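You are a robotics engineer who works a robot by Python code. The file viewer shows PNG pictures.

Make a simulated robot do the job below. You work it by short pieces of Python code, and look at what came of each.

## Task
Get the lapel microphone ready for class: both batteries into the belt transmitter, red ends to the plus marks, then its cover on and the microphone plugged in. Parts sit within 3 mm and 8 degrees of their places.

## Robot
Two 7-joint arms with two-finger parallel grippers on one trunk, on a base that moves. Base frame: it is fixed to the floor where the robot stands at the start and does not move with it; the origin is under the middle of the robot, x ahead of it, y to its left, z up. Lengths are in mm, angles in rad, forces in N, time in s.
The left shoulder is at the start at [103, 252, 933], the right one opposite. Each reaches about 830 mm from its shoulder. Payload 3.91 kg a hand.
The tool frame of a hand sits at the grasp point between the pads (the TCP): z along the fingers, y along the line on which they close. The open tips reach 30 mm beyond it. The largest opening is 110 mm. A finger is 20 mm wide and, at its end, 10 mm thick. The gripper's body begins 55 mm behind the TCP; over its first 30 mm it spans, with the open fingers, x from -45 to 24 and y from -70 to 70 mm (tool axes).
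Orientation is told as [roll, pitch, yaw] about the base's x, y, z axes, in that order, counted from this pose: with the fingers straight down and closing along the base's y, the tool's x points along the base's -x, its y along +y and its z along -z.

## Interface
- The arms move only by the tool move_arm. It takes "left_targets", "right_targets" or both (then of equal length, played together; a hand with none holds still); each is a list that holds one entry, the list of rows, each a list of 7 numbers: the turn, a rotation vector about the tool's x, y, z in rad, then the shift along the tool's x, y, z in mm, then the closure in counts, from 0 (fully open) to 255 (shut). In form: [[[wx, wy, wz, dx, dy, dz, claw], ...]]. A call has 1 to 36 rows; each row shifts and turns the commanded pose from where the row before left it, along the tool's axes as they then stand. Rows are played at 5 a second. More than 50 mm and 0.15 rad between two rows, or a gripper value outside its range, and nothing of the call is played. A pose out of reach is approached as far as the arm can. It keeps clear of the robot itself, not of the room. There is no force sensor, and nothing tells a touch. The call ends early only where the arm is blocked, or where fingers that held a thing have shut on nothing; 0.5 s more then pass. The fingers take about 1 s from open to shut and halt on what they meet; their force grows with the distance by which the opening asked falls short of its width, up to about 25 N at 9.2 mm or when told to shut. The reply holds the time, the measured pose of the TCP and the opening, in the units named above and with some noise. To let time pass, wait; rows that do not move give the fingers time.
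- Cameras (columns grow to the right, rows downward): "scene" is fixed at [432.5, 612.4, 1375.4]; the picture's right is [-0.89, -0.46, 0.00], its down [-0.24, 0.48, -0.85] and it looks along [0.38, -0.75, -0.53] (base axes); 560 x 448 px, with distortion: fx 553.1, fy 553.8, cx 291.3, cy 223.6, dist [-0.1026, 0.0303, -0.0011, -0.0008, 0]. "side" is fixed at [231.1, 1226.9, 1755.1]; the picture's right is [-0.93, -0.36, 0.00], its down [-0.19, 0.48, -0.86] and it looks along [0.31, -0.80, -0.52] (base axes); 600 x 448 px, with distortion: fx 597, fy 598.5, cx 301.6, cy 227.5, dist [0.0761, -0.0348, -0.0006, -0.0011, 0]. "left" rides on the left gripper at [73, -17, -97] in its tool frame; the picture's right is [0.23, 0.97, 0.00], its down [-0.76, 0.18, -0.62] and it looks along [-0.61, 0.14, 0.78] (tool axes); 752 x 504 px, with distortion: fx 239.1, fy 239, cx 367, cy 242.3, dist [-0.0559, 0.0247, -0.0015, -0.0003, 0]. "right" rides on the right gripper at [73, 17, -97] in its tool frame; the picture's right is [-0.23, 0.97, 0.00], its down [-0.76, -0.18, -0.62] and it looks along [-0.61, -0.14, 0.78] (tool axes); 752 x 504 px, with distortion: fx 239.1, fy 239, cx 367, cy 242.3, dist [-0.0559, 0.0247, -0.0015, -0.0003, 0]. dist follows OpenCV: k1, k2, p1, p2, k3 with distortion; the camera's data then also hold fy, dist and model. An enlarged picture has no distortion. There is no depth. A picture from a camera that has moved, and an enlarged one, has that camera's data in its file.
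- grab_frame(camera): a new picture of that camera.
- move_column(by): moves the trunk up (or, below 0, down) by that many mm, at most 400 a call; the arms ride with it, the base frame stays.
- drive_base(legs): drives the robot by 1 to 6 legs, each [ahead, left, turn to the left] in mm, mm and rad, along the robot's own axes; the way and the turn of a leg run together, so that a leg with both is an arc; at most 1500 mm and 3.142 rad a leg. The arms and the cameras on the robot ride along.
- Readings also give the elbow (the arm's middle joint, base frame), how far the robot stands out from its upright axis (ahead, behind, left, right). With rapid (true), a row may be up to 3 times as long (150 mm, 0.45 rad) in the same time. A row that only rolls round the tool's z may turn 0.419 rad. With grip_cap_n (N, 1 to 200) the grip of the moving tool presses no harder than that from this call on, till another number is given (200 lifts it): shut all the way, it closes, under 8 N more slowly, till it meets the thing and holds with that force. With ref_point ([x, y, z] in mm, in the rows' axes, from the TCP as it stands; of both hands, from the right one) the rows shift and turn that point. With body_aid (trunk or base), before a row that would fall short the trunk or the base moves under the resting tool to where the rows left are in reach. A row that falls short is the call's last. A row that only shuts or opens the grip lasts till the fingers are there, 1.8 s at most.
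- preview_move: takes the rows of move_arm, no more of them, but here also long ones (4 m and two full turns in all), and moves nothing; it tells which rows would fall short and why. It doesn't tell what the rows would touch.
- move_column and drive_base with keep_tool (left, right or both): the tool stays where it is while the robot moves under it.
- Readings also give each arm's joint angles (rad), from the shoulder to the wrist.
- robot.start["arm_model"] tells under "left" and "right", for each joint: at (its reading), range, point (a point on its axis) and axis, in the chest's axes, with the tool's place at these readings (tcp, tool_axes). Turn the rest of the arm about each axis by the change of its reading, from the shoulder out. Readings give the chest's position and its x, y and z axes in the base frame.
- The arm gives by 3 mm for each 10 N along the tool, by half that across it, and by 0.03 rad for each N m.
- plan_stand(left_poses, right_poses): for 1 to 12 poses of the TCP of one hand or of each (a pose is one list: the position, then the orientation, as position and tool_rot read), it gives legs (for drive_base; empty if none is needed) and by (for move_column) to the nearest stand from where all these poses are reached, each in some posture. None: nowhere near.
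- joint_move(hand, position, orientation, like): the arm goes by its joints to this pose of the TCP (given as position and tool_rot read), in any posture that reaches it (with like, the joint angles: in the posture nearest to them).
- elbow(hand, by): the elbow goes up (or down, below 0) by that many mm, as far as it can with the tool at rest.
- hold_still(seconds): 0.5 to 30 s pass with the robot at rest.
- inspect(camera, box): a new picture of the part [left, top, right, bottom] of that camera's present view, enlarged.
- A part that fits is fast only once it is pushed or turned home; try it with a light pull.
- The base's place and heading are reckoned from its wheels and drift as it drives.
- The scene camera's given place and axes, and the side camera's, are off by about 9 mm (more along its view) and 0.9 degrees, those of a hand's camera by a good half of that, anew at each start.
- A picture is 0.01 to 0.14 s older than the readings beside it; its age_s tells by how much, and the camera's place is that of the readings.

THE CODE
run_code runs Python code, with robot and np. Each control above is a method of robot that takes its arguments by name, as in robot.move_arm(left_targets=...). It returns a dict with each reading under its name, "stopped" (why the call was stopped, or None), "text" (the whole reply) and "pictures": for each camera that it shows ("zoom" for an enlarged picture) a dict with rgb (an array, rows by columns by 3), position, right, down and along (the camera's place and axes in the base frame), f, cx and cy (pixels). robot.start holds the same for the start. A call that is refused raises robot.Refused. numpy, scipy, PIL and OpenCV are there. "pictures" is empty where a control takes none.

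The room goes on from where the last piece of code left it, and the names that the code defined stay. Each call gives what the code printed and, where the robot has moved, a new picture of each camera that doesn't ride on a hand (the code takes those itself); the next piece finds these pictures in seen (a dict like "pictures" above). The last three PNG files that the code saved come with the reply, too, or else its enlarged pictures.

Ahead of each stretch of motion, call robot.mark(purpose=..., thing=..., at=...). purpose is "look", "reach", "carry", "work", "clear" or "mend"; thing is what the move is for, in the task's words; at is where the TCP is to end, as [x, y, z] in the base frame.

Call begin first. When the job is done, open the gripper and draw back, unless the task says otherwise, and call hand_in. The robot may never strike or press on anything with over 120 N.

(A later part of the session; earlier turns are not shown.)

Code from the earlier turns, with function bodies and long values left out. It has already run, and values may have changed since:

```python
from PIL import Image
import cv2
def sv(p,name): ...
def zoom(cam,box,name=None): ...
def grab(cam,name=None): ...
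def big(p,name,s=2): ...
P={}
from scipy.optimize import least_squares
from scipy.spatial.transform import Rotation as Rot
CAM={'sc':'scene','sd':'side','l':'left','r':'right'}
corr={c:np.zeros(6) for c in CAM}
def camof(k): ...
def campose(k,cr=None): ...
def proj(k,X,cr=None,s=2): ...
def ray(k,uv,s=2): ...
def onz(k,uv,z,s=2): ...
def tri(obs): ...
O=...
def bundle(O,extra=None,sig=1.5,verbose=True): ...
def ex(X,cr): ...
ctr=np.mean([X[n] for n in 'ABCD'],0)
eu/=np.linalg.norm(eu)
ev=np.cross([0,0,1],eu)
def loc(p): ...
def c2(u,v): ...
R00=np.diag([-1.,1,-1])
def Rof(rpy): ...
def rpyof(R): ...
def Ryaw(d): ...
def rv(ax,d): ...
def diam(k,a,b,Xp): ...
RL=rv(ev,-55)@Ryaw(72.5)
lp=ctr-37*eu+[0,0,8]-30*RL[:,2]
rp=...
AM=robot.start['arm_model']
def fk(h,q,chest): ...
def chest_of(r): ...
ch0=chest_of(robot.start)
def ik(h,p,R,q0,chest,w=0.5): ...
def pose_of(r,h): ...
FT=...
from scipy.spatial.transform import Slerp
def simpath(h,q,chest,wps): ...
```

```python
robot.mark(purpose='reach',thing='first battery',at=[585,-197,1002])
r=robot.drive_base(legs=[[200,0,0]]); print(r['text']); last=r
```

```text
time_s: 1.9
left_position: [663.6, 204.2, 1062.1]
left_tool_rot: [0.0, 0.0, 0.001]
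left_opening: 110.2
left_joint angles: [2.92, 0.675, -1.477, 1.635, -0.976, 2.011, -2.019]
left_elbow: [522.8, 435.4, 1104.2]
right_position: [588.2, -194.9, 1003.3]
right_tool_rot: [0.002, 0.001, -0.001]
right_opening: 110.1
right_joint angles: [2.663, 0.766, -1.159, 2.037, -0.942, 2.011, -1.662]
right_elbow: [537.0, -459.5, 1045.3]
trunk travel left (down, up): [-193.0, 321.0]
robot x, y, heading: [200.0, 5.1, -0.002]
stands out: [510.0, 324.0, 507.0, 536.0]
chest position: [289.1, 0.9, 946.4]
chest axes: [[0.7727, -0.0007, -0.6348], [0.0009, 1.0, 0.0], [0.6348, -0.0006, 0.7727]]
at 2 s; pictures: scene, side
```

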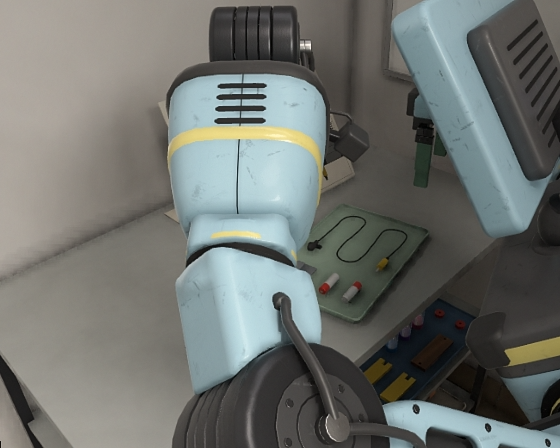

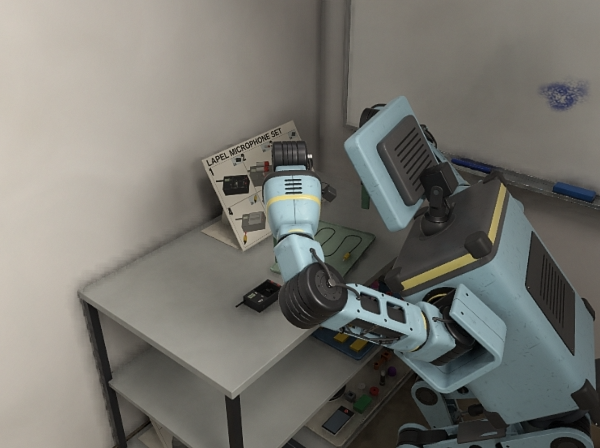

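```python
for i in range(3):
    r=robot.grab_frame(camera='right'); print(r.keys(), r['pictures']['right']['position'], r['pictures']['right']['along'])
P['r_1']=r['pictures']['right']; P['l_1']=grab('left')
big(P['r_1'],'a.png'); big(P['l_1'],'b.png')
for h,k,rr in (('right','r_1',last),('right','r_0',robot.start),('left','l_1',last),('left','l_0',robot.start)):
    p,R=pose_of(rr,h); print(R.T@(P[k]['position']-p), (R.T@np.array([P[k]['right'],P[k]['down'],P[k]['along']]).T).round(4).tolist())
```

```text
dict_keys(['stopped', 'text', 'taken', 'pictures']) [ 514.6 -177.1 1100.5] [ 0.61 -0.14 -0.78]
dict_keys(['stopped', 'text', 'taken', 'pictures']) [ 514.6 -177.1 1100.5] [ 0.61 -0.14 -0.78]
dict_keys(['stopped', 'text', 'taken', 'pictures']) [ 514.6 -177.1 1100.5] [ 0.61 -0.14 -0.78]
[ 73.71  17.92 -97.09] [[-0.2282, -0.762, -0.6061], [0.9735, -0.1783, -0.1424], [0.0004, -0.6226, 0.7825]]
[ 72.08  19.77 -96.59] [[-0.2284, -0.7603, -0.6081], [0.9735, -0.1777, -0.1435], [0.001, -0.6248, 0.7808]]
[ 73.22 -16.13 -96.9 ] [[0.2256, -0.7617, -0.6073], [0.9742, 0.1763, 0.1407], [-0.0001, -0.6234, 0.7818]]
[ 71.21 -14.83 -97.8 ] [[0.2247, -0.7615, -0.6079], [0.9744, 0.1751, 0.1409], [-0.0008, -0.624, 0.7814]]
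at 2 s; pictures: a.png, b.png
```

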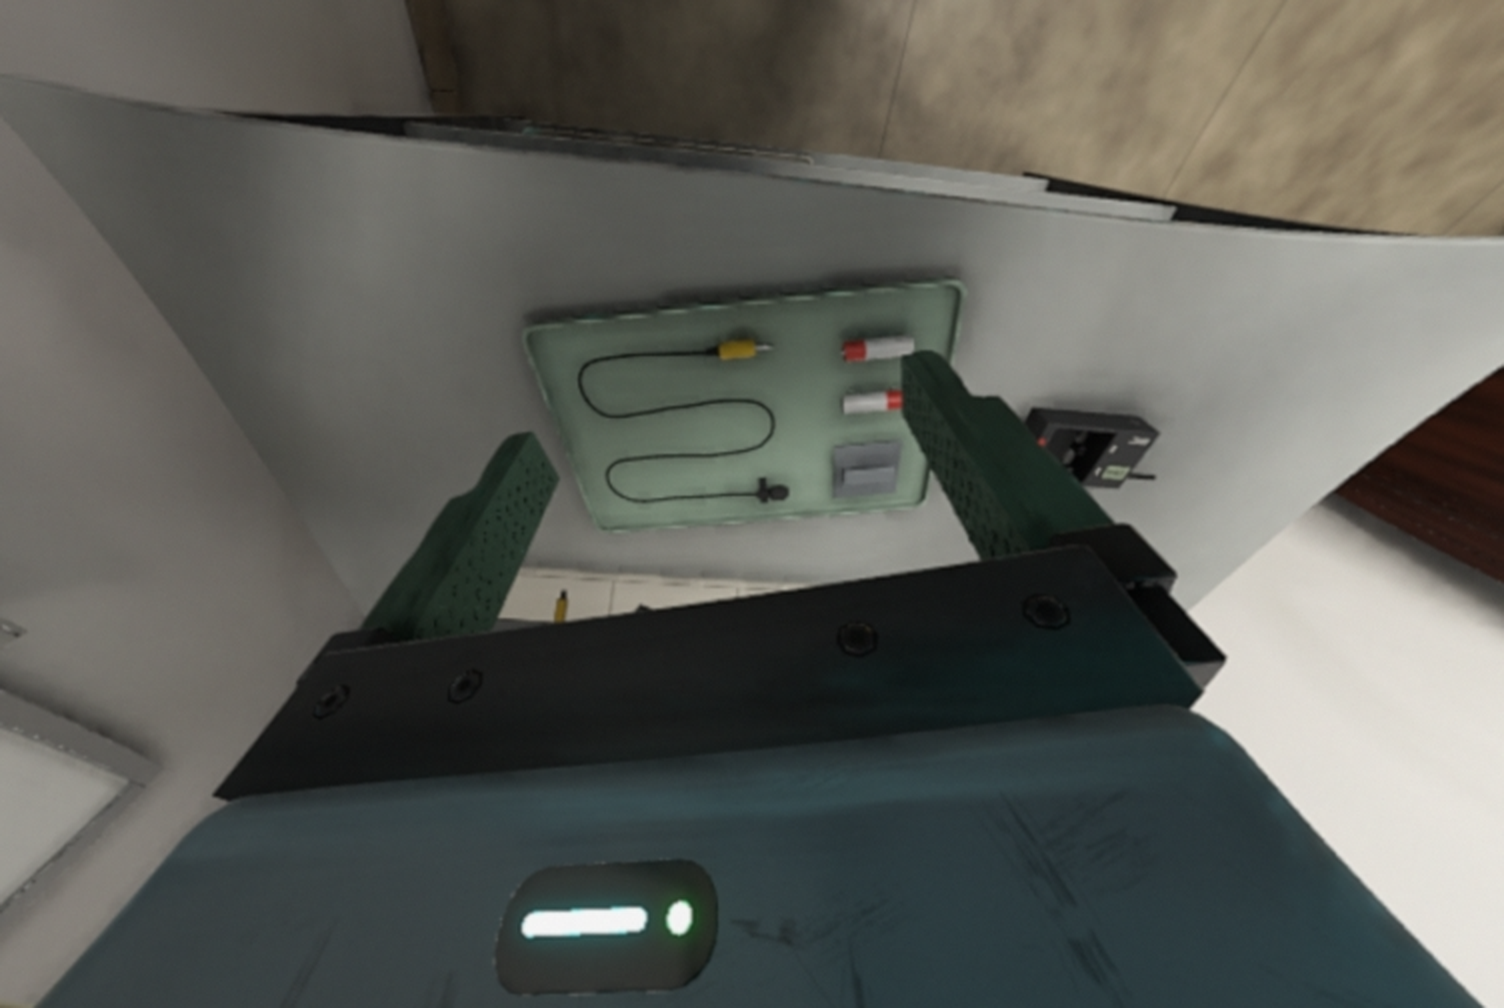

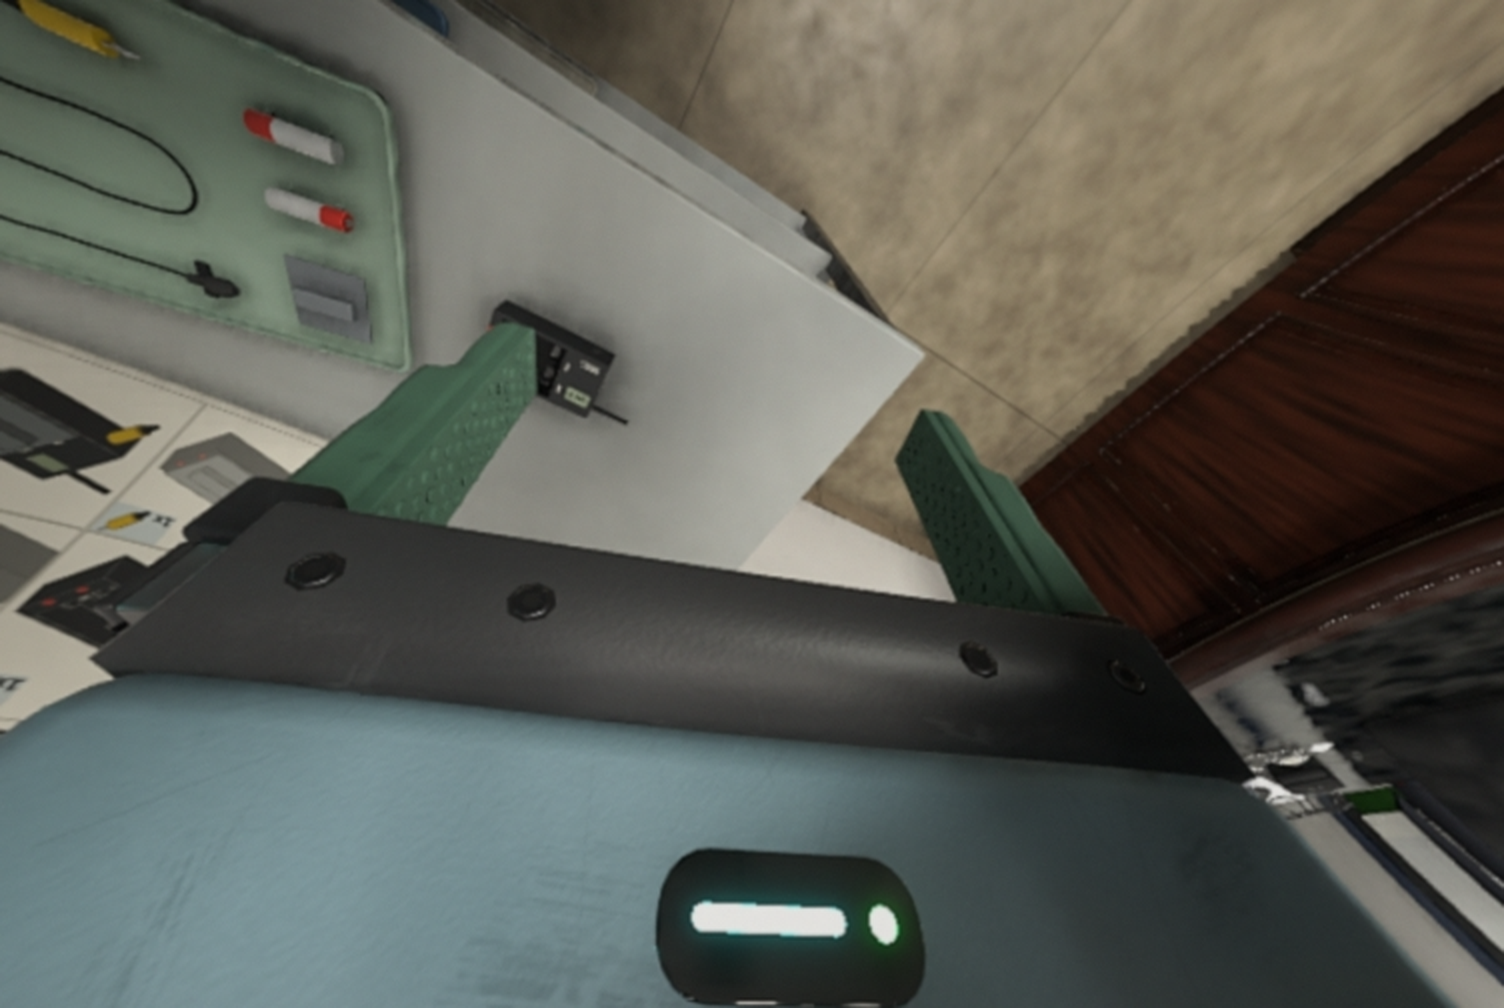

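```python
P['r_1b']=zoom('right',[355,155,505,255]); big(P['r_1b'],'a.png')
P['l_1b']=zoom('left',[30,5,285,176]); big(P['l_1b'],'b.png')
P['r_1t']=zoom('right',[485,182,610,266]); P['l_1t']=zoom('left',[215,138,340,222])
for k in ('r_1','r_1b','r_1t','l_1','l_1b','l_1t'): print(k,P[k]['position'],P[k]['along'].tolist())
def ortho(k,c,e1,e2,u0,u1,v0,v1,res=0.2):
    us=np.arange(u0,u1+1e-6,res); vs=np.arange(v1,v0-1e-6,-res)
    U,V=np.meshgrid(us,vs); W=c+U[...,None]*e1+V[...,None]*e2
    m=(proj(k,W,s=1)-0.5).astype(np.float32)
    return cv2.remap(P[k]['rgb'],m[...,0],m[...,1],cv2.INTER_CUBIC)
ims=[ortho(k,ctr+[0,0,.3],eu,ev,-55,55,-35,35) for k in('sc_tx','sd_tx','r_1t','l_1t')]
Image.fromarray(np.vstack([np.hstack(ims[:2]),np.hstack(ims[2:])])).save('c.png')
```

```text
r_1 [ 514.6 -177.1 1100.5] [0.6052, -0.1414, -0.7834]
r_1b [ 514.6 -177.1 1100.5] [0.6052, -0.1414, -0.7834]
r_1t [ 514.6 -177.1 1100.5] [0.6052, -0.1414, -0.7834]
l_1 [ 590.4  188.  1159. ] [0.6072, 0.1413, -0.7818]
l_1b [ 590.4  188.  1159. ] [0.6072, 0.1413, -0.7818]
l_1t [ 590.4  188.  1159. ] [0.6072, 0.1413, -0.7818]
at 2 s; pictures: a.png, b.png, c.png
```

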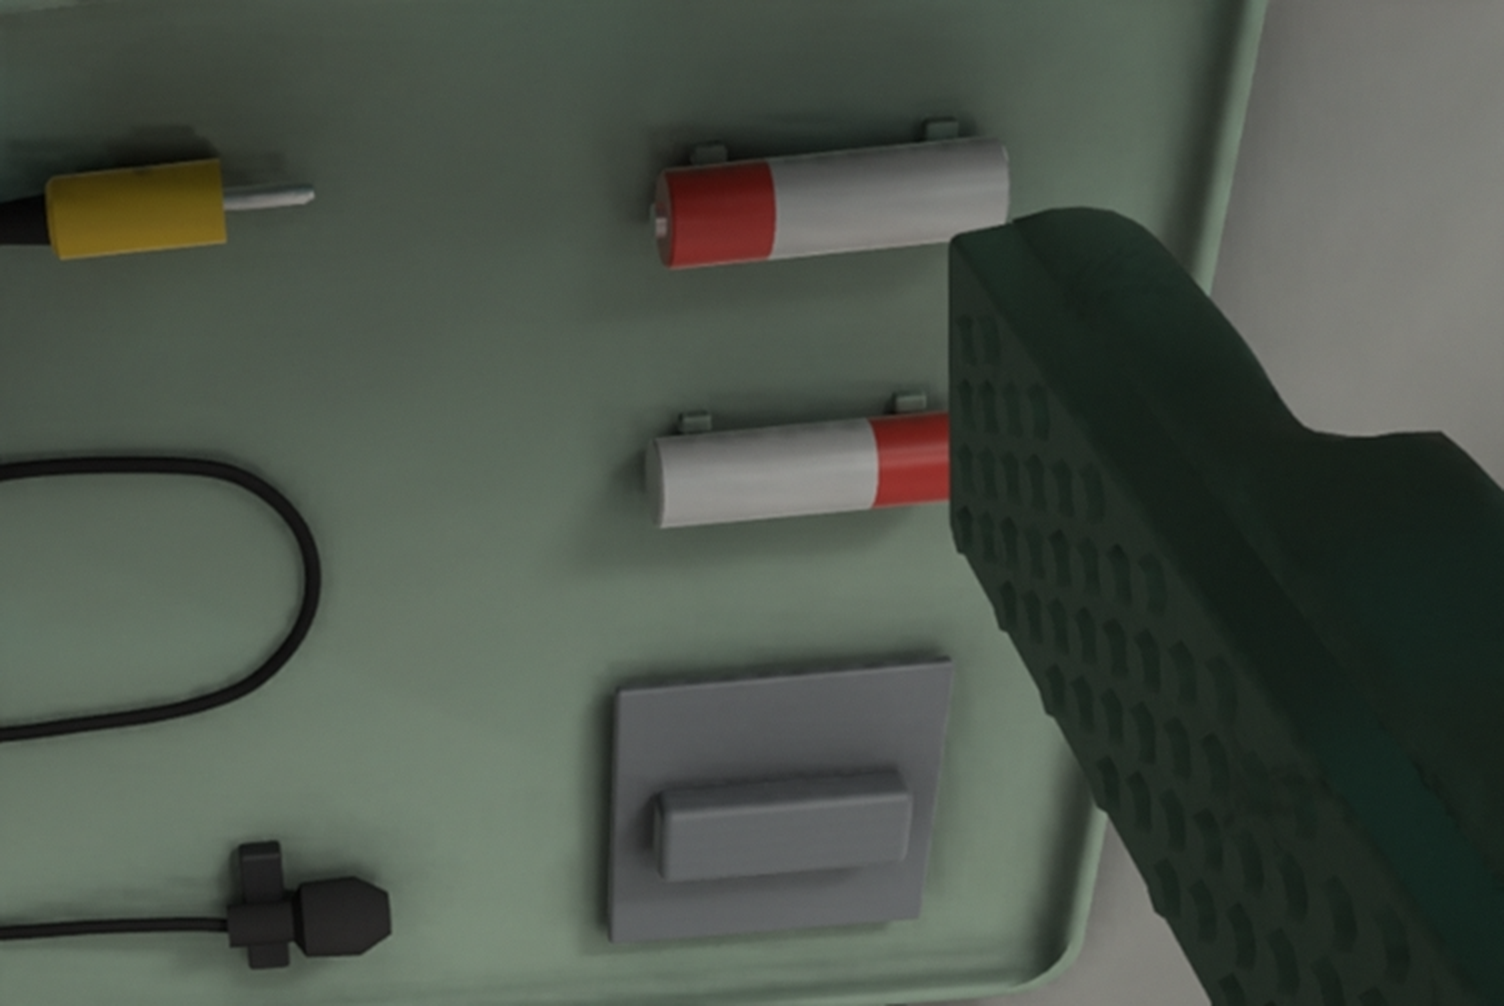

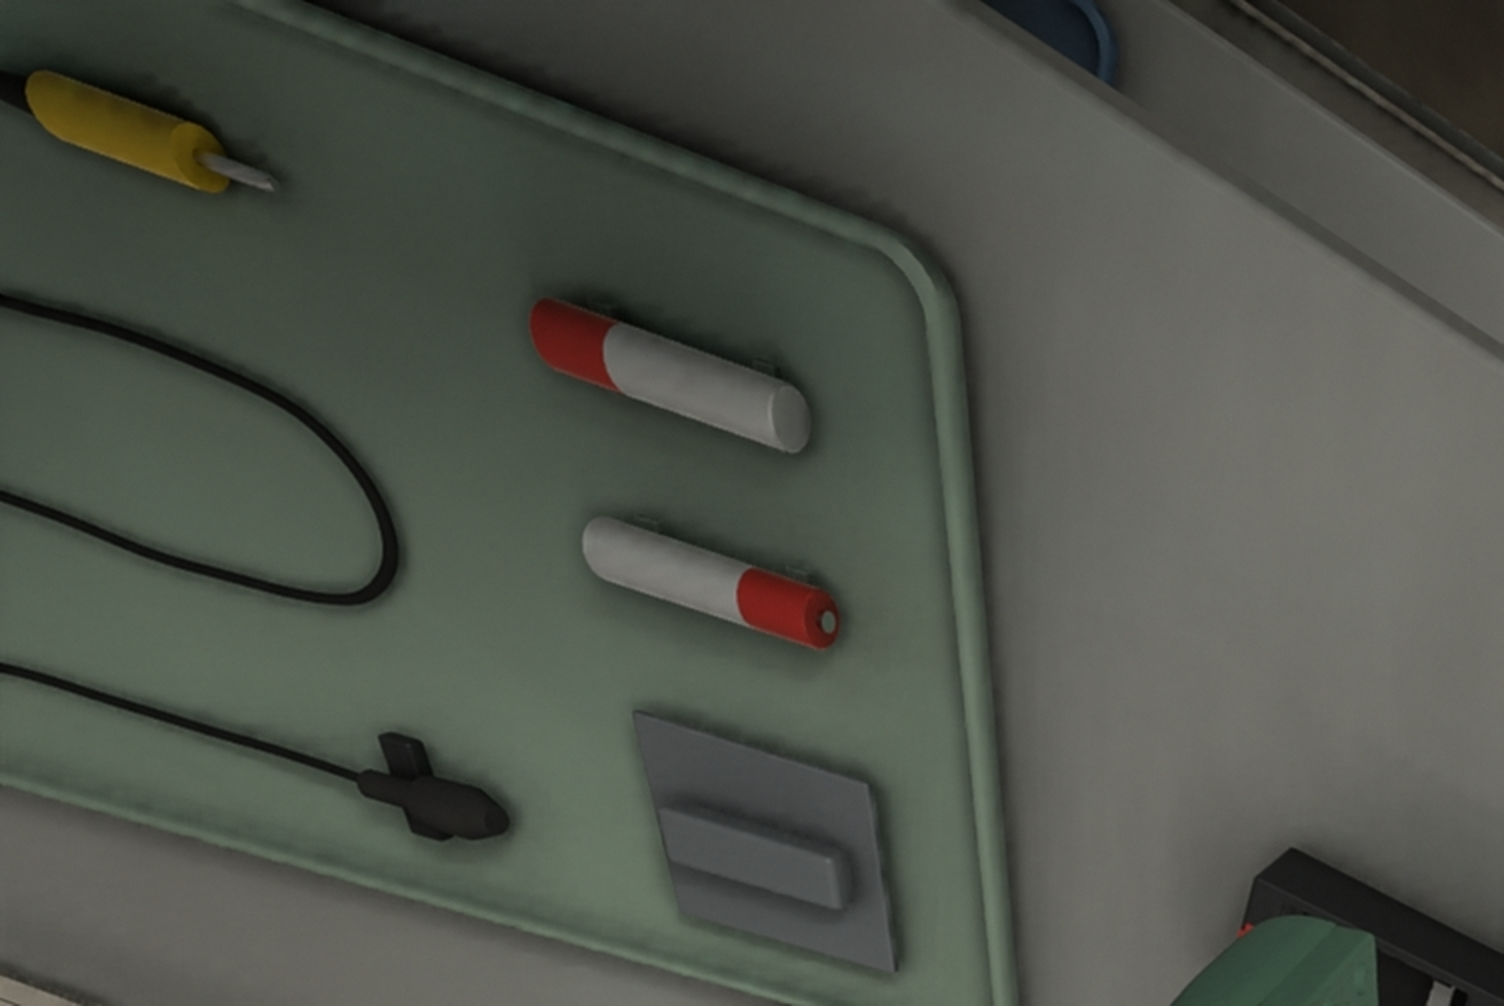

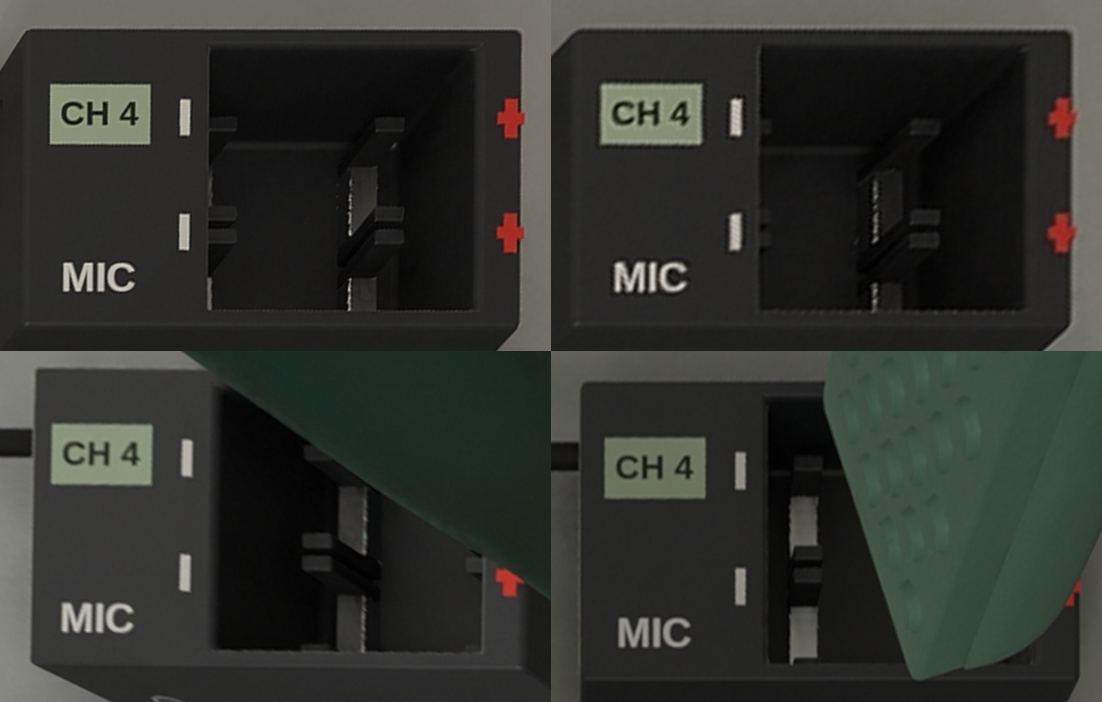

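```python
def mount(c):
    s=1 if c=='r' else -1
    t=np.array([73,17*s,-97.]); a=np.array([-73,-17*s,94.]); a/=np.linalg.norm(a)
    rr=np.array([-17*s,73,0.]); rr/=np.linalg.norm(rr)
    return t,np.array([rr,np.cross(a,rr),a]).T
def hand_from_pic(k):
    p=P[k]; R=np.array([p['right'],p['down'],p['along']]).T
    u,s,vt=np.linalg.svd(R); R=u@vt; t,M=mount(camof(k)); Rh=R@M.T
    return p['position']-Rh@t,Rh
HP={}; HC={}; STOP={}
def avgpose(l): return np.mean([a for a,b in l],0),Rot.from_matrix([b for a,b in l]).mean().as_matrix()
for c in 'lr':
    HP[c,0]=avgpose([hand_from_pic(c+'_0'),pose_of(robot.start,CAM[c])])
    HP[c,1]=avgpose([hand_from_pic(c+'_1'),pose_of(last,CAM[c])])
for k in P:
    if camof(k) in 'lr': STOP[k]=1 if k[2]=='1' else 0
def handpose(c,s,hc=None):
    p,R=HP[c,s]; d=(HC if hc is None else hc).get((c,s),np.zeros(6))
    return p+d[3:],Rot.from_rotvec(d[:3]).as_matrix()@R
def campose(k,cr=None):
    cr=corr if cr is None else cr; c=camof(k); p=P[k]; d=cr[c]
    if c in('l','r'):
        hp,hR=handpose(c,STOP[k],cr.get('hc')); t,M=mount(c); pos=hp+hR@t; R=hR@M
    else:
        R=np.array([p['right'],p['down'],p['along']]).T; u,s,vt=np.linalg.svd(R); R=u@vt; pos=p['position']
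    return pos+R@d[3:],R@Rot.from_rotvec(d[:3]).as_matrix()
TEMPL=ortho('sc_tx',ctr+[0,0,.3],eu,ev,-55,55,-35,35)
TF=dict(pF=(47.15,11.65,2,6),pN=(47.1,-11.25,2,6),mF=(-18.05,11.65,3,6),mN=(-18.15,-11.25,3,6),disp=(-35,12.2,12,8),mic=(-35.3,-20.3,9,5))
def match_tx(k,names,T=None,sr=4):
    c,e1,e2=(ctr+[0,0,.3],eu,ev) if T is None else T
    out={}
    for n in names:
        u,v,a,b=TF[n]; a0=4 if n[0]=='p' else a
        us=np.arange(u-a0,u+a+1e-6,.2); vs=np.arange(v+b,v-b-1e-6,-.2); U,V=np.meshgrid(us,vs)
        t=cv2.remap(TEMPL,((U+55)/.2).astype(np.float32),((35-V)/.2).astype(np.float32),cv2.INTER_CUBIC).astype(np.float32)
        im=ortho(k,c,e1,e2,u-a0-sr,u+a+sr,v-b-sr,v+b+sr).astype(np.float32)
        g=(lambda x:np.maximum(x[...,0]-x[...,1],0)) if n[0]=='p' else (lambda x:x[...,0]+x[...,2])
        m=cv2.matchTemplate(g(im),g(t),cv2.TM_CCOEFF_NORMED); j,i=np.unravel_index(m.argmax(),m.shape)
        if not(0<i<m.shape[1]-1 and 0<j<m.shape[0]-1) or m.max()<.85: print('no match',k,n,m.max()); continue
        pk=lambda a,b,c:0.5*(a-c)/(a-2*b+c)
        du=(i+pk(*m[j,i-1:i+2]))*.2-sr; dv=sr-(j+pk(*m[j-1:j+2,i]))*.2
        out[n]=tuple(proj(k,c+(u+du)*e1+(v+dv)*e2))
    return out
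for k,ns in (('sc_tx',list(TF)),('sd_tx',list(TF)),('l_tx',['pF','pN','mN','mic']),('r_1t',['mF','mN','disp','mic']),('l_1t',['mF','mN','disp','mic'])):
    O.setdefault(k,{}).update(match_tx(k,ns))
O['r_1b']=dict(k1=(710,156),k2=(942,131),k3=(696,423),k4=(910,404),tip=(315,193),c1=(919,917),c2=(611,942),c3=(618,690),c4=(952,660))
O['l_1b']=dict(nub=(828,622),tip=(276,185),c1=(894,971),c2=(679,912),c3=(633,711),c4=(867,784))
FO={k:[(np.sign(x[0]),np.sign(x[1]),110.15,uv) for x,uv in FT[k]] for k in FT}
fpar=np.array([10.,0.5])
def bundle(O,extra=None,sig=1.5,show=()):
    global fpar
    names=sorted({n for k in O for n in O[k] if len({(camof(kk),STOP.get(kk)) for kk in O if n in O[kk]})>1})
    X0=np.array([tri([(k,O[k][n]) for k in O if n in O[k]]) for n in names])
    cs=list(CAM); hs=sorted({(camof(k),STOP[k]) for k in O if camof(k) in('l','r')}); n0=26+6*len(hs)
    def un(x):
        cr={c:x[6*i:6*i+6] for i,c in enumerate(cs)}; cr['hc']={h:x[26+6*i:32+6*i] for i,h in enumerate(hs)}
        return cr,x[24:26],dict(zip(names,x[n0:].reshape(-1,3)))
    def f(x):
        cr,fp,X=un(x); r=[]
        for k in O:
            ns=[n for n in O[k] if n in X]
            if ns:
                Xs=np.array([X[n] for n in ns]); sg=np.hypot(sig,0.15*2*P[k]['f']/np.linalg.norm(Xs[0]-P[k]['position']))
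                r+=list(((proj(k,Xs,cr)-np.array([O[k][n] for n in ns]))/sg).ravel())
        for k in FO:
            hp,hR=handpose(camof(k),STOP[k],cr['hc'])
            for sx,sy,op,uv in FO[k]: r+=list((proj(k,hp+hR@[sx*fp[0],sy*(op/2+fp[1]),30],cr)-uv)/(3*P[k]['f']/900))
        r+=[(fp[0]-10)/.3,(fp[1]-.3)/.7]
        for c in cs:
            m=1 if c in('sc','sd') else .55
            r+=list(cr[c][:3]/(m*0.009))+list(cr[c][3:]/(m*np.array([5,5,8])))
        for h in hs: r+=list(cr['hc'][h]/([.002,.002,.004,2.5,2.5,1] if h[1]==0 else [.002,.002,.002,.8,.8,.8]))
        if extra: r+=list(extra(X,cr))
        return np.array(r)
    x0=np.r_[np.concatenate([corr[c] for c in cs]),fpar,np.concatenate([HC.get(h,np.zeros(6)) for h in hs]),X0.ravel()]
    s=least_squares(f,x0,x_scale='jac',max_nfev=12)
    cr,fpar,X=un(s.x); HC.update(cr.pop('hc')); corr.update(cr)
    cov=np.linalg.inv(s.jac.T@s.jac); sd=dict(zip(names,np.sqrt(np.diag(cov))[n0:].reshape(-1,3)))
    print('cost',s.cost,len(s.fun)-len(x0),'max',np.abs(s.fun).max(),'fpar',fpar)
    for c in cs: print(c,np.degrees(cr[c][:3]),cr[c][3:])
    for h in hs: print(h,HC[h][:3]*1000,HC[h][3:])
    for n in show: print(n,X[n],sd[n])
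    return X
X=bundle(O,ex,show=['pF','pN','mF','mN','jack','A0','k1','k2','k3','k4','nub','tip','c1','c2','c3','c4'])
```

```text
cost 28.438045407382816 149 max 1.7783723004762528 fpar [9.82 0.82]
sc [-0.27 -0.06  0.88] [ 6.29 -0.55  7.56]
sd [-0.01 -0.42  0.01] [-3.23  2.05 -6.13]
l [ 0.09 -0.32  0.45] [1.43 4.26 6.69]
r [ 0.07  0.37 -0.24] [ 4.89 -1.48  0.34]
('l', 0) [ 0.16 -0.13  0.2 ] [ 1.33  0.15 -0.12]
('l', 1) [-0.48  0.71 -1.12] [-0.06 -0.01  0.17]
('r', 0) [ 0.62 -0.5  -0.2 ] [0.42 1.25 0.4 ]
('r', 1) [-1.    0.64  1.52] [-0.06 -0.1  -0.31]
pF [799.98  20.61 776.82] [1.64 0.92 2.22]
pN [778.15  27.49 776.8 ] [1.57 0.91 2.22]
mF [819.73  82.4  776.81] [1.69 0.86 2.22]
mN [797.86  89.42 776.84] [1.61 0.85 2.21]
jack [785.05 111.46 762.75] [1.62 0.96 2.28]
A0 [760.06  30.98 749.3 ] [1.56 0.95 2.31]
k1 [ 666.14 -114.51  754.49] [1.32 0.84 2.25]
k2 [670.05 -80.59 754.63] [1.32 0.82 2.23]
k3 [ 710.63 -119.79  754.62] [1.44 0.87 2.27]
k4 [714.75 -85.8  754.49] [1.43 0.84 2.25]
nub [722.8  -77.4  760.25] [1.44 0.87 2.25]
tip [ 656.66 -173.35  758.93] [1.34 0.93 2.31]
c1 [821.52 -86.65 757.49] [1.74 0.92 2.33]
c2 [ 815.   -143.8   757.59] [1.75 1.03 2.35]
c3 [ 757.9  -137.14  757.48] [1.56 0.96 2.33]
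c4 [764.68 -80.17 757.36] [1.56 0.87 2.3 ]
at 2 s; pictures: none, as the robot has not moved
```

```python
from scipy.interpolate import BSpline
CMD={CAM[c]:handpose(c,1) for c in 'lr'}; OP={'left':110.,'right':110.}
def cnt(op): return float(np.clip(round(255*(1-op/110.)),0,255))
def ease(s): return s*s*(3-2*s)
def curve(pts,n,es=True):
    pts=np.array(pts,float); k=min(2,len(pts)-1)
    kn=np.r_[[0]*k,np.linspace(0,1,len(pts)-k+1),[1]*k]; c=BSpline(kn,pts,k)(np.linspace(0,1,400))
    L=np.r_[0,np.cumsum(np.linalg.norm(np.diff(c,axis=0),axis=1))]+np.arange(400)*1e-9
    s=np.arange(1,n+1)/n; s=(0.75*ease(s)+0.25*s) if es else s
    return np.stack([np.interp(s*L[-1],L,c[:,i]) for i in range(3)],1)
def seg(h,pts,R1=None,op=None,n=10,rw=(0,1),ow=(0,1),frm=None,spin=None):
    p0,R0_,o0=(CMD[h][0],CMD[h][1],OP[h]) if frm is None else frm
    R1=R0_ if R1 is None else R1; op=o0 if op is None else op
    w=Rot.from_matrix(R1@R0_.T).as_rotvec()
    if spin is not None and np.sign(w[2])!=spin: w=w*(1-2*np.pi/np.linalg.norm(w))
    out=[]
    for i,p in enumerate(curve([p0]+list(pts),n)):
        s=(i+1)/n; a=np.clip((s-rw[0])/(rw[1]-rw[0]),0,1); a=.5*a+.5*ease(a); b=np.clip((s-ow[0])/(ow[1]-ow[0]),0,1)
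        out.append((p,Rot.from_rotvec(w*a).as_matrix()@R0_,o0+(op-o0)*b))
    return out
def rows(h,tr):
    p,R=CMD[h]; out=[]
    for p1,R1,o in tr:
        out.append([float(x) for x in np.r_[Rot.from_matrix(R.T@R1).as_rotvec(),R.T@(p1-p),cnt(o)]]); p,R=p1,R1
    return out
def kwrows(trs):
    kw={h+'_targets':[rows(h,t)] for h,t in trs.items()}
    for k,v in kw.items():
        a=np.array(v[0]); print(k,len(a),'max turn %.3f shift %.1f'%(np.linalg.norm(a[:,:3],axis=1).max(),np.linalg.norm(a[:,3:6],axis=1).max()))
    return kw
def pv(**trs): print(robot.preview_move(**kwrows(trs))['text'])
stop=1; LOG=[]
def go(opts={},**trs):
    global last,stop
    r=robot.move_arm(**kwrows(trs),**opts); last=r; stop+=1
    for h,t in trs.items(): CMD[h]=(t[-1][0],t[-1][1]); OP[h]=t[-1][2]
    print('stop',stop,'t',r['time_s'],'stopped:',r['stopped'])
    if r['stopped']: print(r['text'])
    for c in 'lr':
        h=CAM[c]; k=f'{c}_s{stop}'; P[k]=grab(h); STOP[k]=stop
        a=pose_of(r,h); b=hand_from_pic(k); HP[c,stop]=avgpose([a,b])
        LOG.append((stop,c,CMD[h],a,b))
        print(h,a[0],'read-cmd',a[0]-CMD[h][0],'pic-cmd',b[0]-CMD[h][0],'rot mrad',1000*Rot.from_matrix(HP[c,stop][1]@CMD[h][1].T).as_rotvec(),'open',r[h+'_opening'])
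    return r
def txframe():
    global ctr,eu,ev
    eu=(X['pF']+X['pN']-X['mF']-X['mN']); eu[2]=0; eu/=np.linalg.norm(eu); ev=np.cross([0,0,1],eu)
    ctr=(X['pF']+X['pN']+X['mF']+X['mN'])/4-14.5*eu-.2*ev-[0,0,.3]
    print(ctr,np.degrees(np.arctan2(ev[1],ev[0])))
txframe()
Z=np.array([0,0,1.])
B1p,B1m,B2m,B2p=[onz('r_b',uv,760) for uv in [(833,466),(1130,445),(818,644),(1097,627)]]
print(B1p,B1m,B2m,B2p, onz('r_1b',(664,219),760),onz('r_1b',(999,188),760),onz('l_1b',(790,418),760))
hd=lambda d:np.degrees(np.arctan2(d[1],d[0]))
print(hd(B1m-B1p),hd(B2p-B2m))
B1=(B1p+B1m)/2;B2=(B2p+B2m)/2
RL=rv(ev,-55)@Ryaw(90+hd(ev))
sb=ctr-142*eu+50*Z
trR=seg('right',[B1+[0,0,170],B1+[0,0,65]],Ryaw(-97),36,n=17,rw=(0,.9))
trL=seg('left',[sb-40*eu+110*Z,sb],RL,12,n=17,rw=(0,.95))
pv(left=trL,right=trR)
```

```text
[803.14  68.86 776.52] -17.69251199189801
[ 671.98 -122.54  760.  ] [678.15 -73.54 760.  ] [ 716.66 -127.78  760.  ] [723.28 -79.03 760.  ] [ 672.03 -122.88  760.  ] [678.22 -73.64 760.  ] [677.8  -74.52 760.  ]
82.82032897770797 82.27465156491697
left_targets 17 max turn 0.119 shift 25.5
right_targets 17 max turn 0.138 shift 18.7
every row is in reach
at 2 s; pictures: scene, side
```

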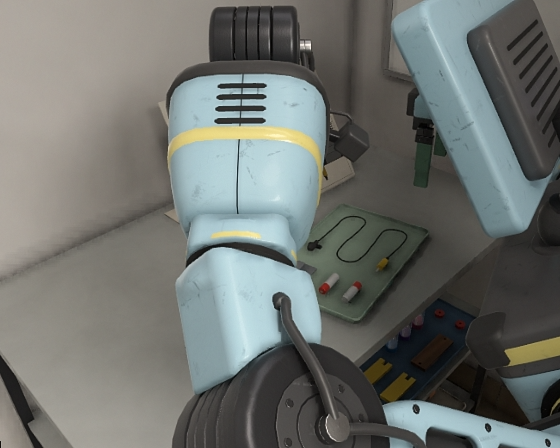

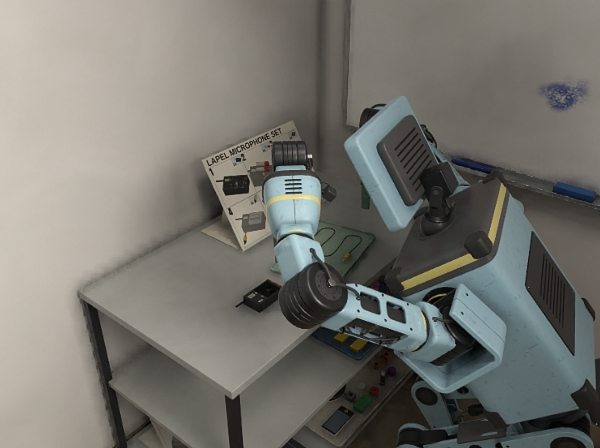

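```python
trR=seg('right',[B1+[0,0,170],B1+[0,0,65]],Ryaw(-97.2),36,n=17,rw=(0,.9))
robot.mark(purpose='reach',thing='first battery',at=[float(x) for x in B1+[0,0,28]])
r=go(left=trL,right=trR); print(r['text'])
big(P['r_s2'],'a.png'); sv(P['l_s2'],'b.png')
```

```text
left_targets 17 max turn 0.119 shift 25.5
right_targets 17 max turn 0.138 shift 18.7
stop 2 t 5.8 stopped: None
left [846.6 202.7 826.2] read-cmd [ 0.3  -1.44 -0.32] pic-cmd [1.32 0.37 0.03] rot mrad [-2.57 -3.42 -1.19] open 12.4
right [677.6 -99.  826.1] read-cmd [ 2.54 -0.96  1.1 ] pic-cmd [ 0.32 -0.31  0.33] rot mrad [-3.   -4.77  1.62] open 36.1
time_s: 5.8
left_position: [846.6, 202.7, 826.2]
left_tool_rot: [-0.006, 0.961, 1.255]
left_opening: 12.4
left_joint angles: [2.257, 0.627, -1.562, 0.956, -0.616, 1.553, -1.557]
left_elbow: [594.4, 425.0, 934.4]
right_position: [677.6, -99.0, 826.1]
right_tool_rot: [0.006, -0.002, -1.695]
right_opening: 36.1
right_joint angles: [2.545, 0.538, -1.648, 1.955, -1.321, 1.546, -0.044]
right_elbow: [593.9, -396.1, 1015.4]
left joints allow a turn about the tool's z of: [1.571, -4.887]
right joints allow a turn about the tool's z of: [3.142, -2.967]
trunk travel left (down, up): [-193.0, 321.0]
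robot x, y, heading: [200.5, 5.1, -0.002]
stands out: [742.0, 324.0, 484.0, 459.0]
chest position: [289.3, 0.9, 946.5]
chest axes: [[0.7729, -0.0007, -0.6345], [0.0009, 1.0, 0.0001], [0.6345, -0.0006, 0.7729]]
at 6 s; pictures: scene, side, a.png, b.png
```

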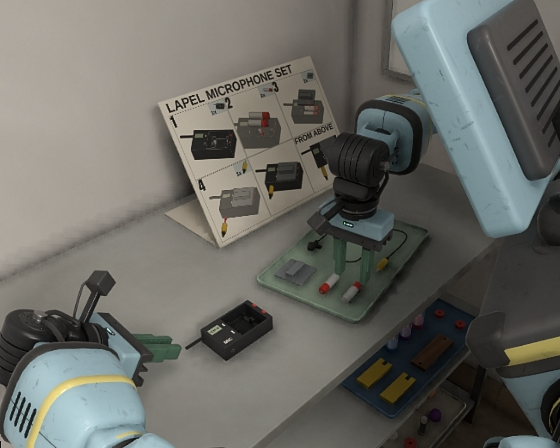

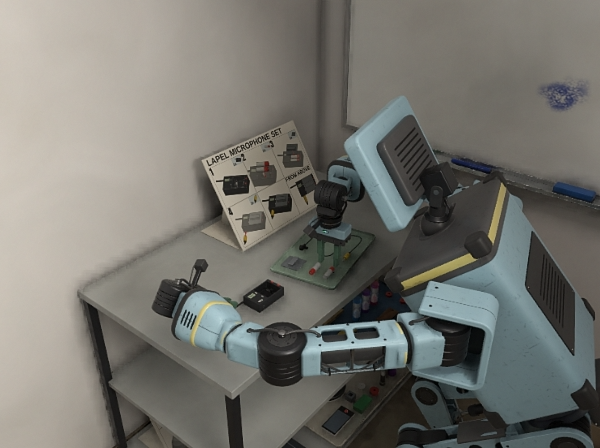

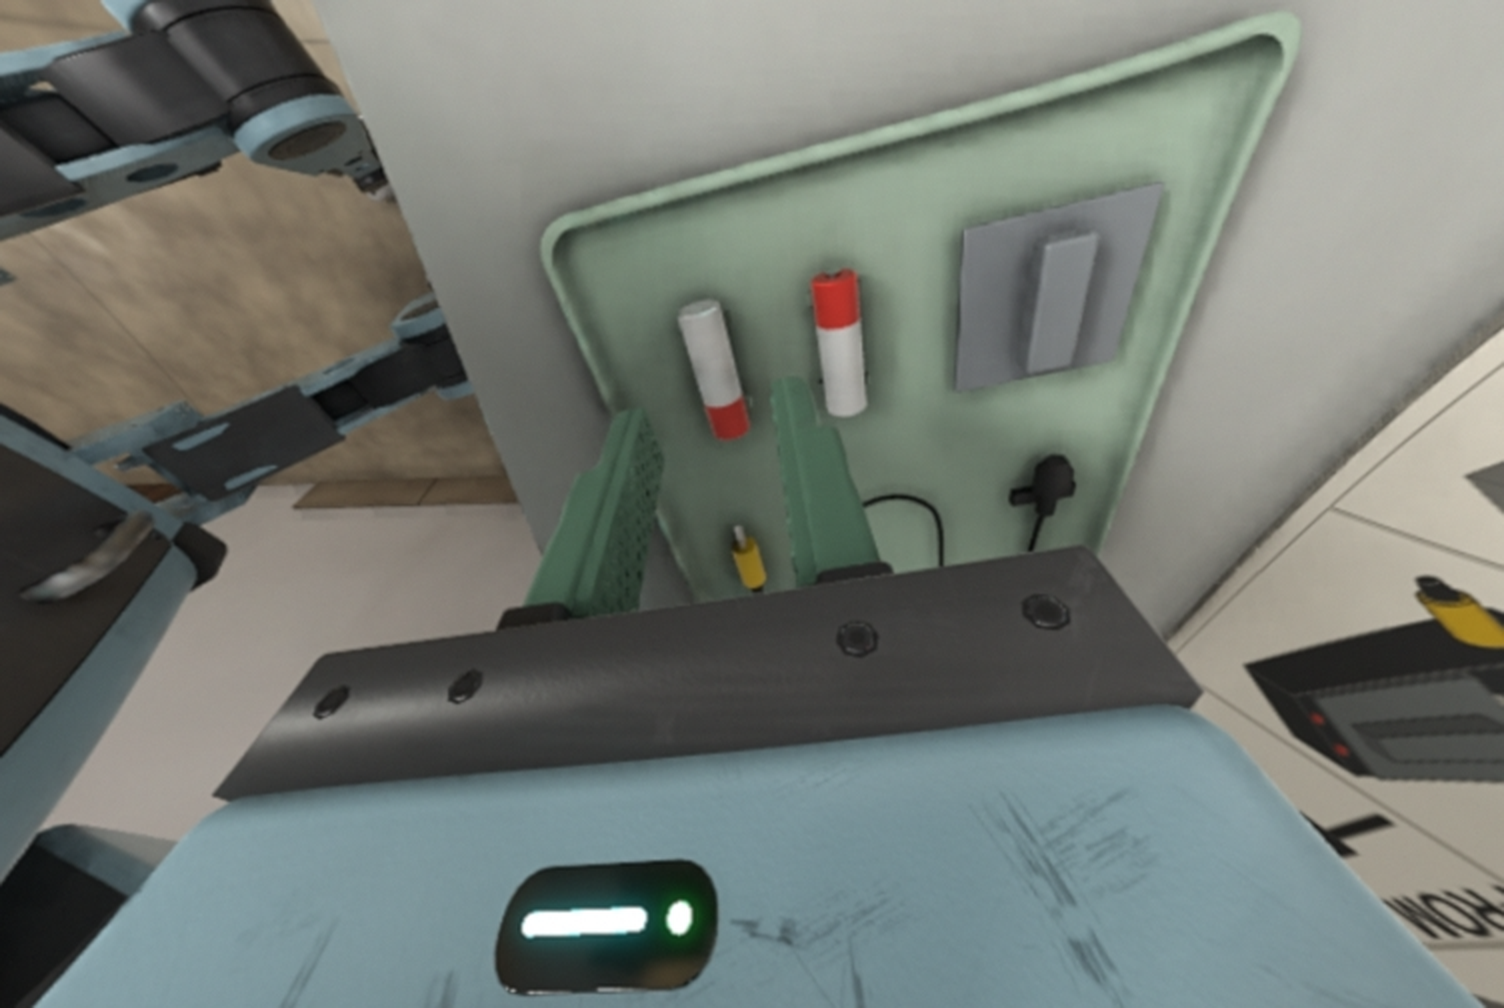

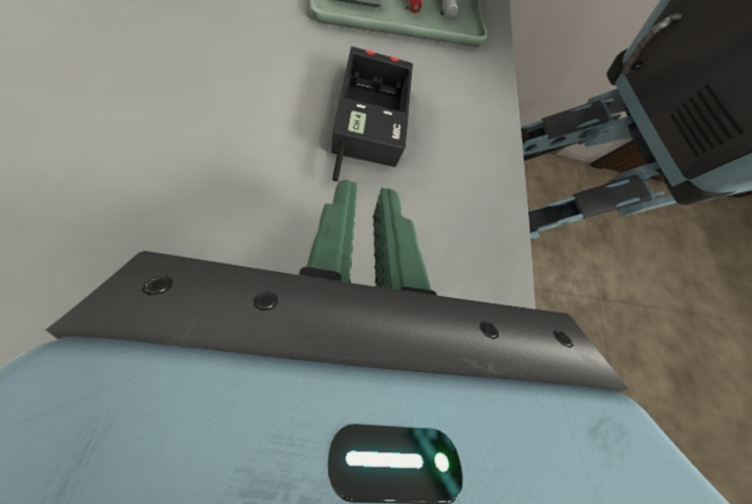

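```python
def zs(c,tag,box,name=None):
    k=f'{c}_{stop}{tag}'; P[k]=zoom(CAM[c],[int(round(b)) for b in box])
    if c in('l','r'): STOP[k]=stop
    if name: big(P[k],name)
    return k
zs('r','a',[290,125,470,245],'a.png'); zs('r','c',[440,85,620,205],'b.png'); zs('sc','f',[305,235,399,310],'c.png')
zs('l','t',[275,40,470,171]); zs('l','f',[305,160,430,244])
O['l_2t']=match_tx('l_2t',list(TF)); print(O['l_2t'])
```

```text
no match l_2t pF 0.9922348
no match l_2t pN 0.9879182
{'mF': (np.float64(663.7671156902721), np.float64(516.2261529381242)), 'mN': (np.float64(864.0474673801174), np.float64(565.7318066956138)), 'disp': (np.float64(638.7436366085442), np.float64(636.9224777643341)), 'mic': (np.float64(930.6612951688688), np.float64(707.400359800773))}
at 6 s; pictures: a.png, b.png, c.png
```

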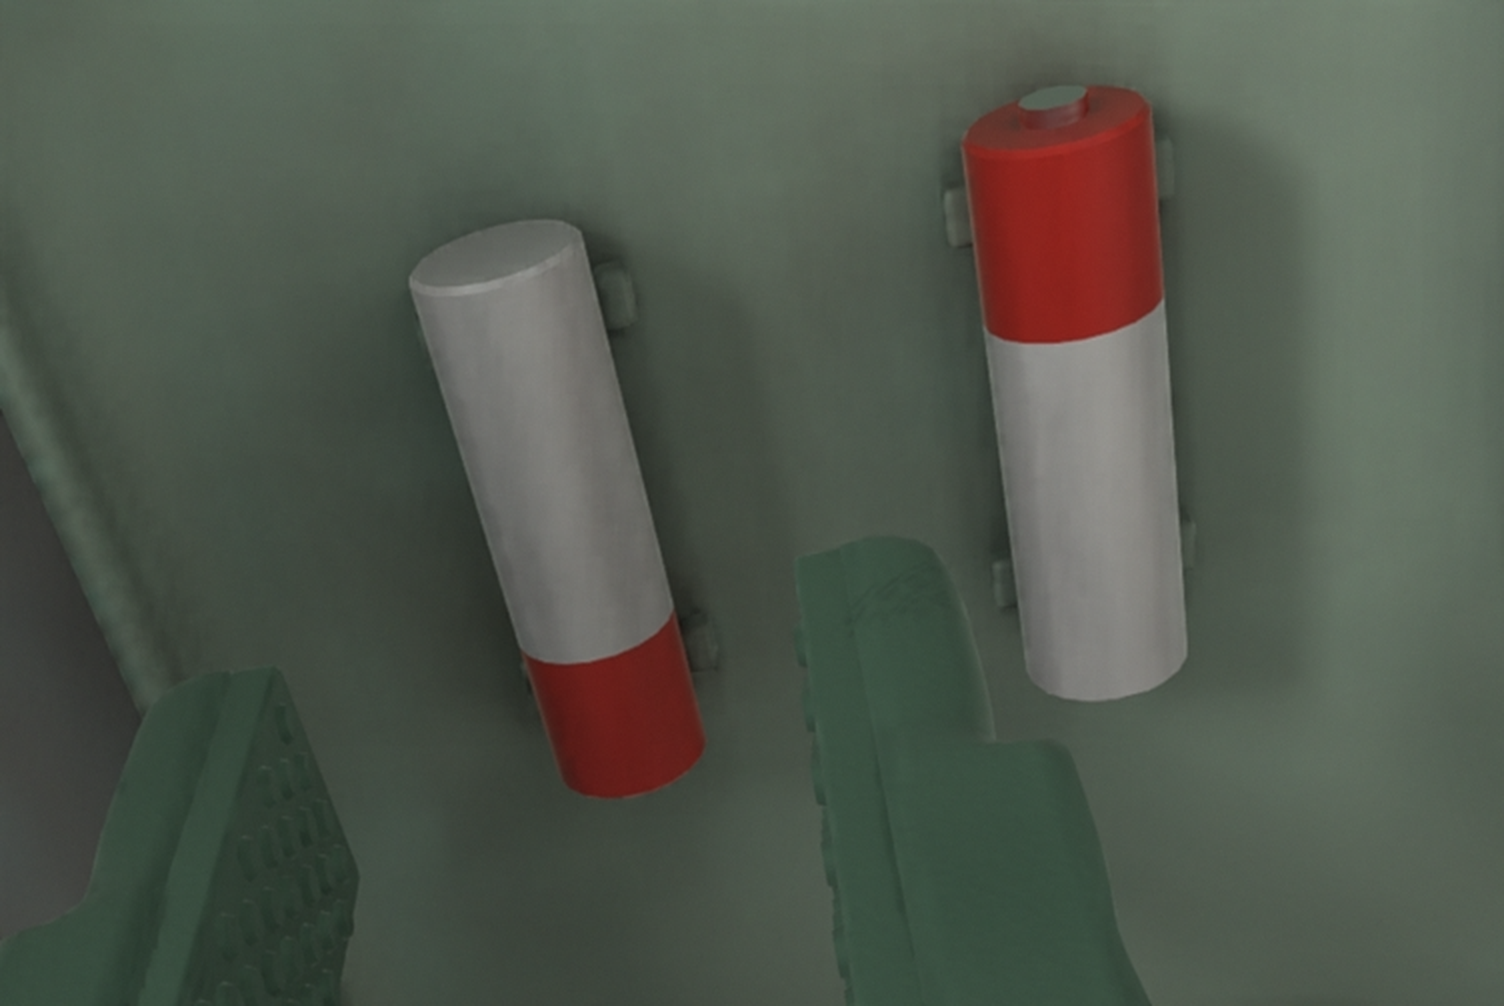

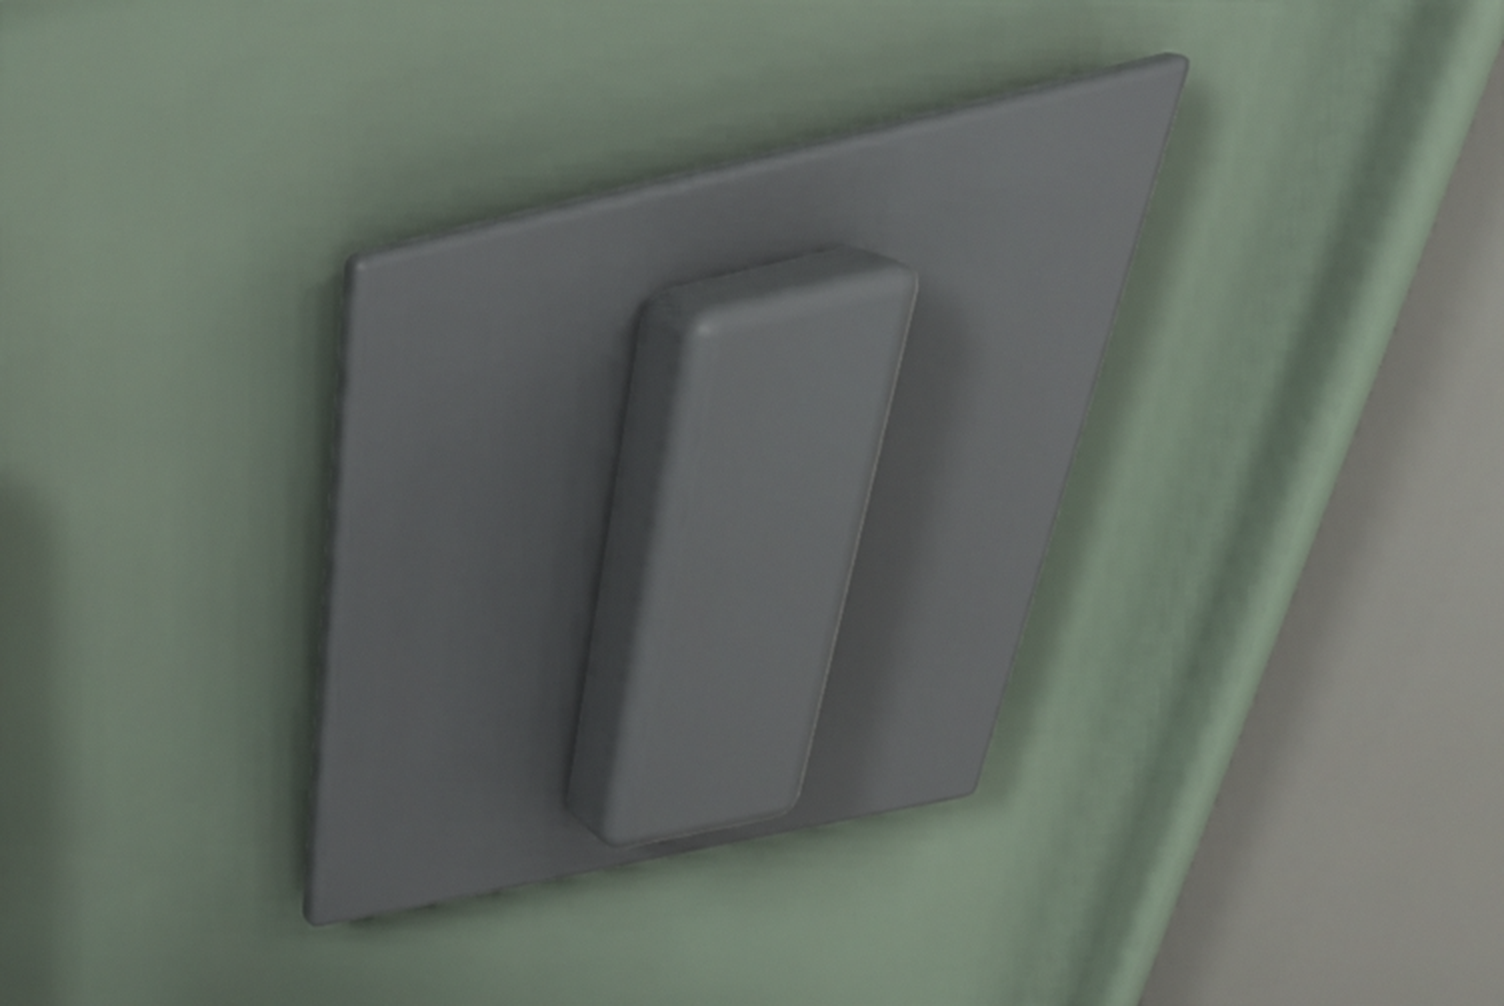

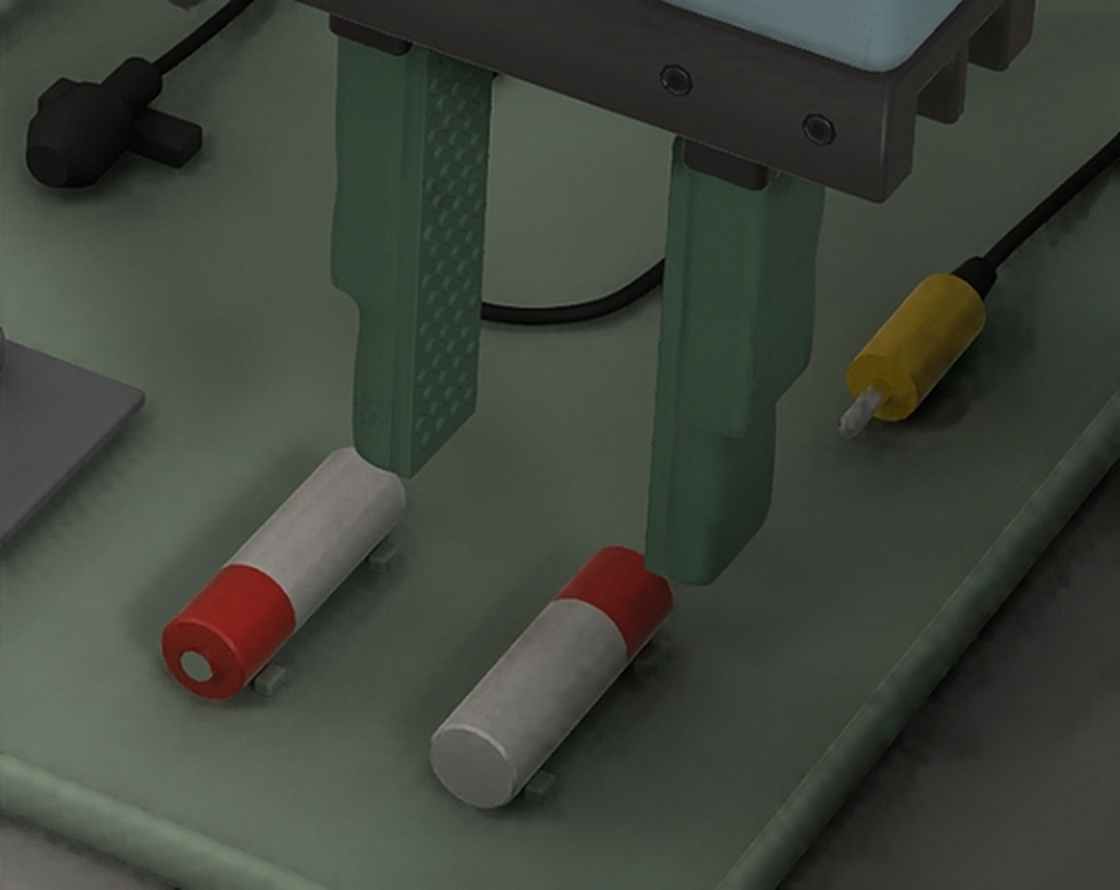

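```python
def bright(p,name,g=.5,s=2):
    im=(255*(p['rgb']/255.)**g).astype(np.uint8); big(dict(rgb=im),name,s)
bright(P['l_2t'],'a.png',.6); big(P['l_2f'],'b.png')
```

```text
at 6 s; pictures: a.png, b.png
```

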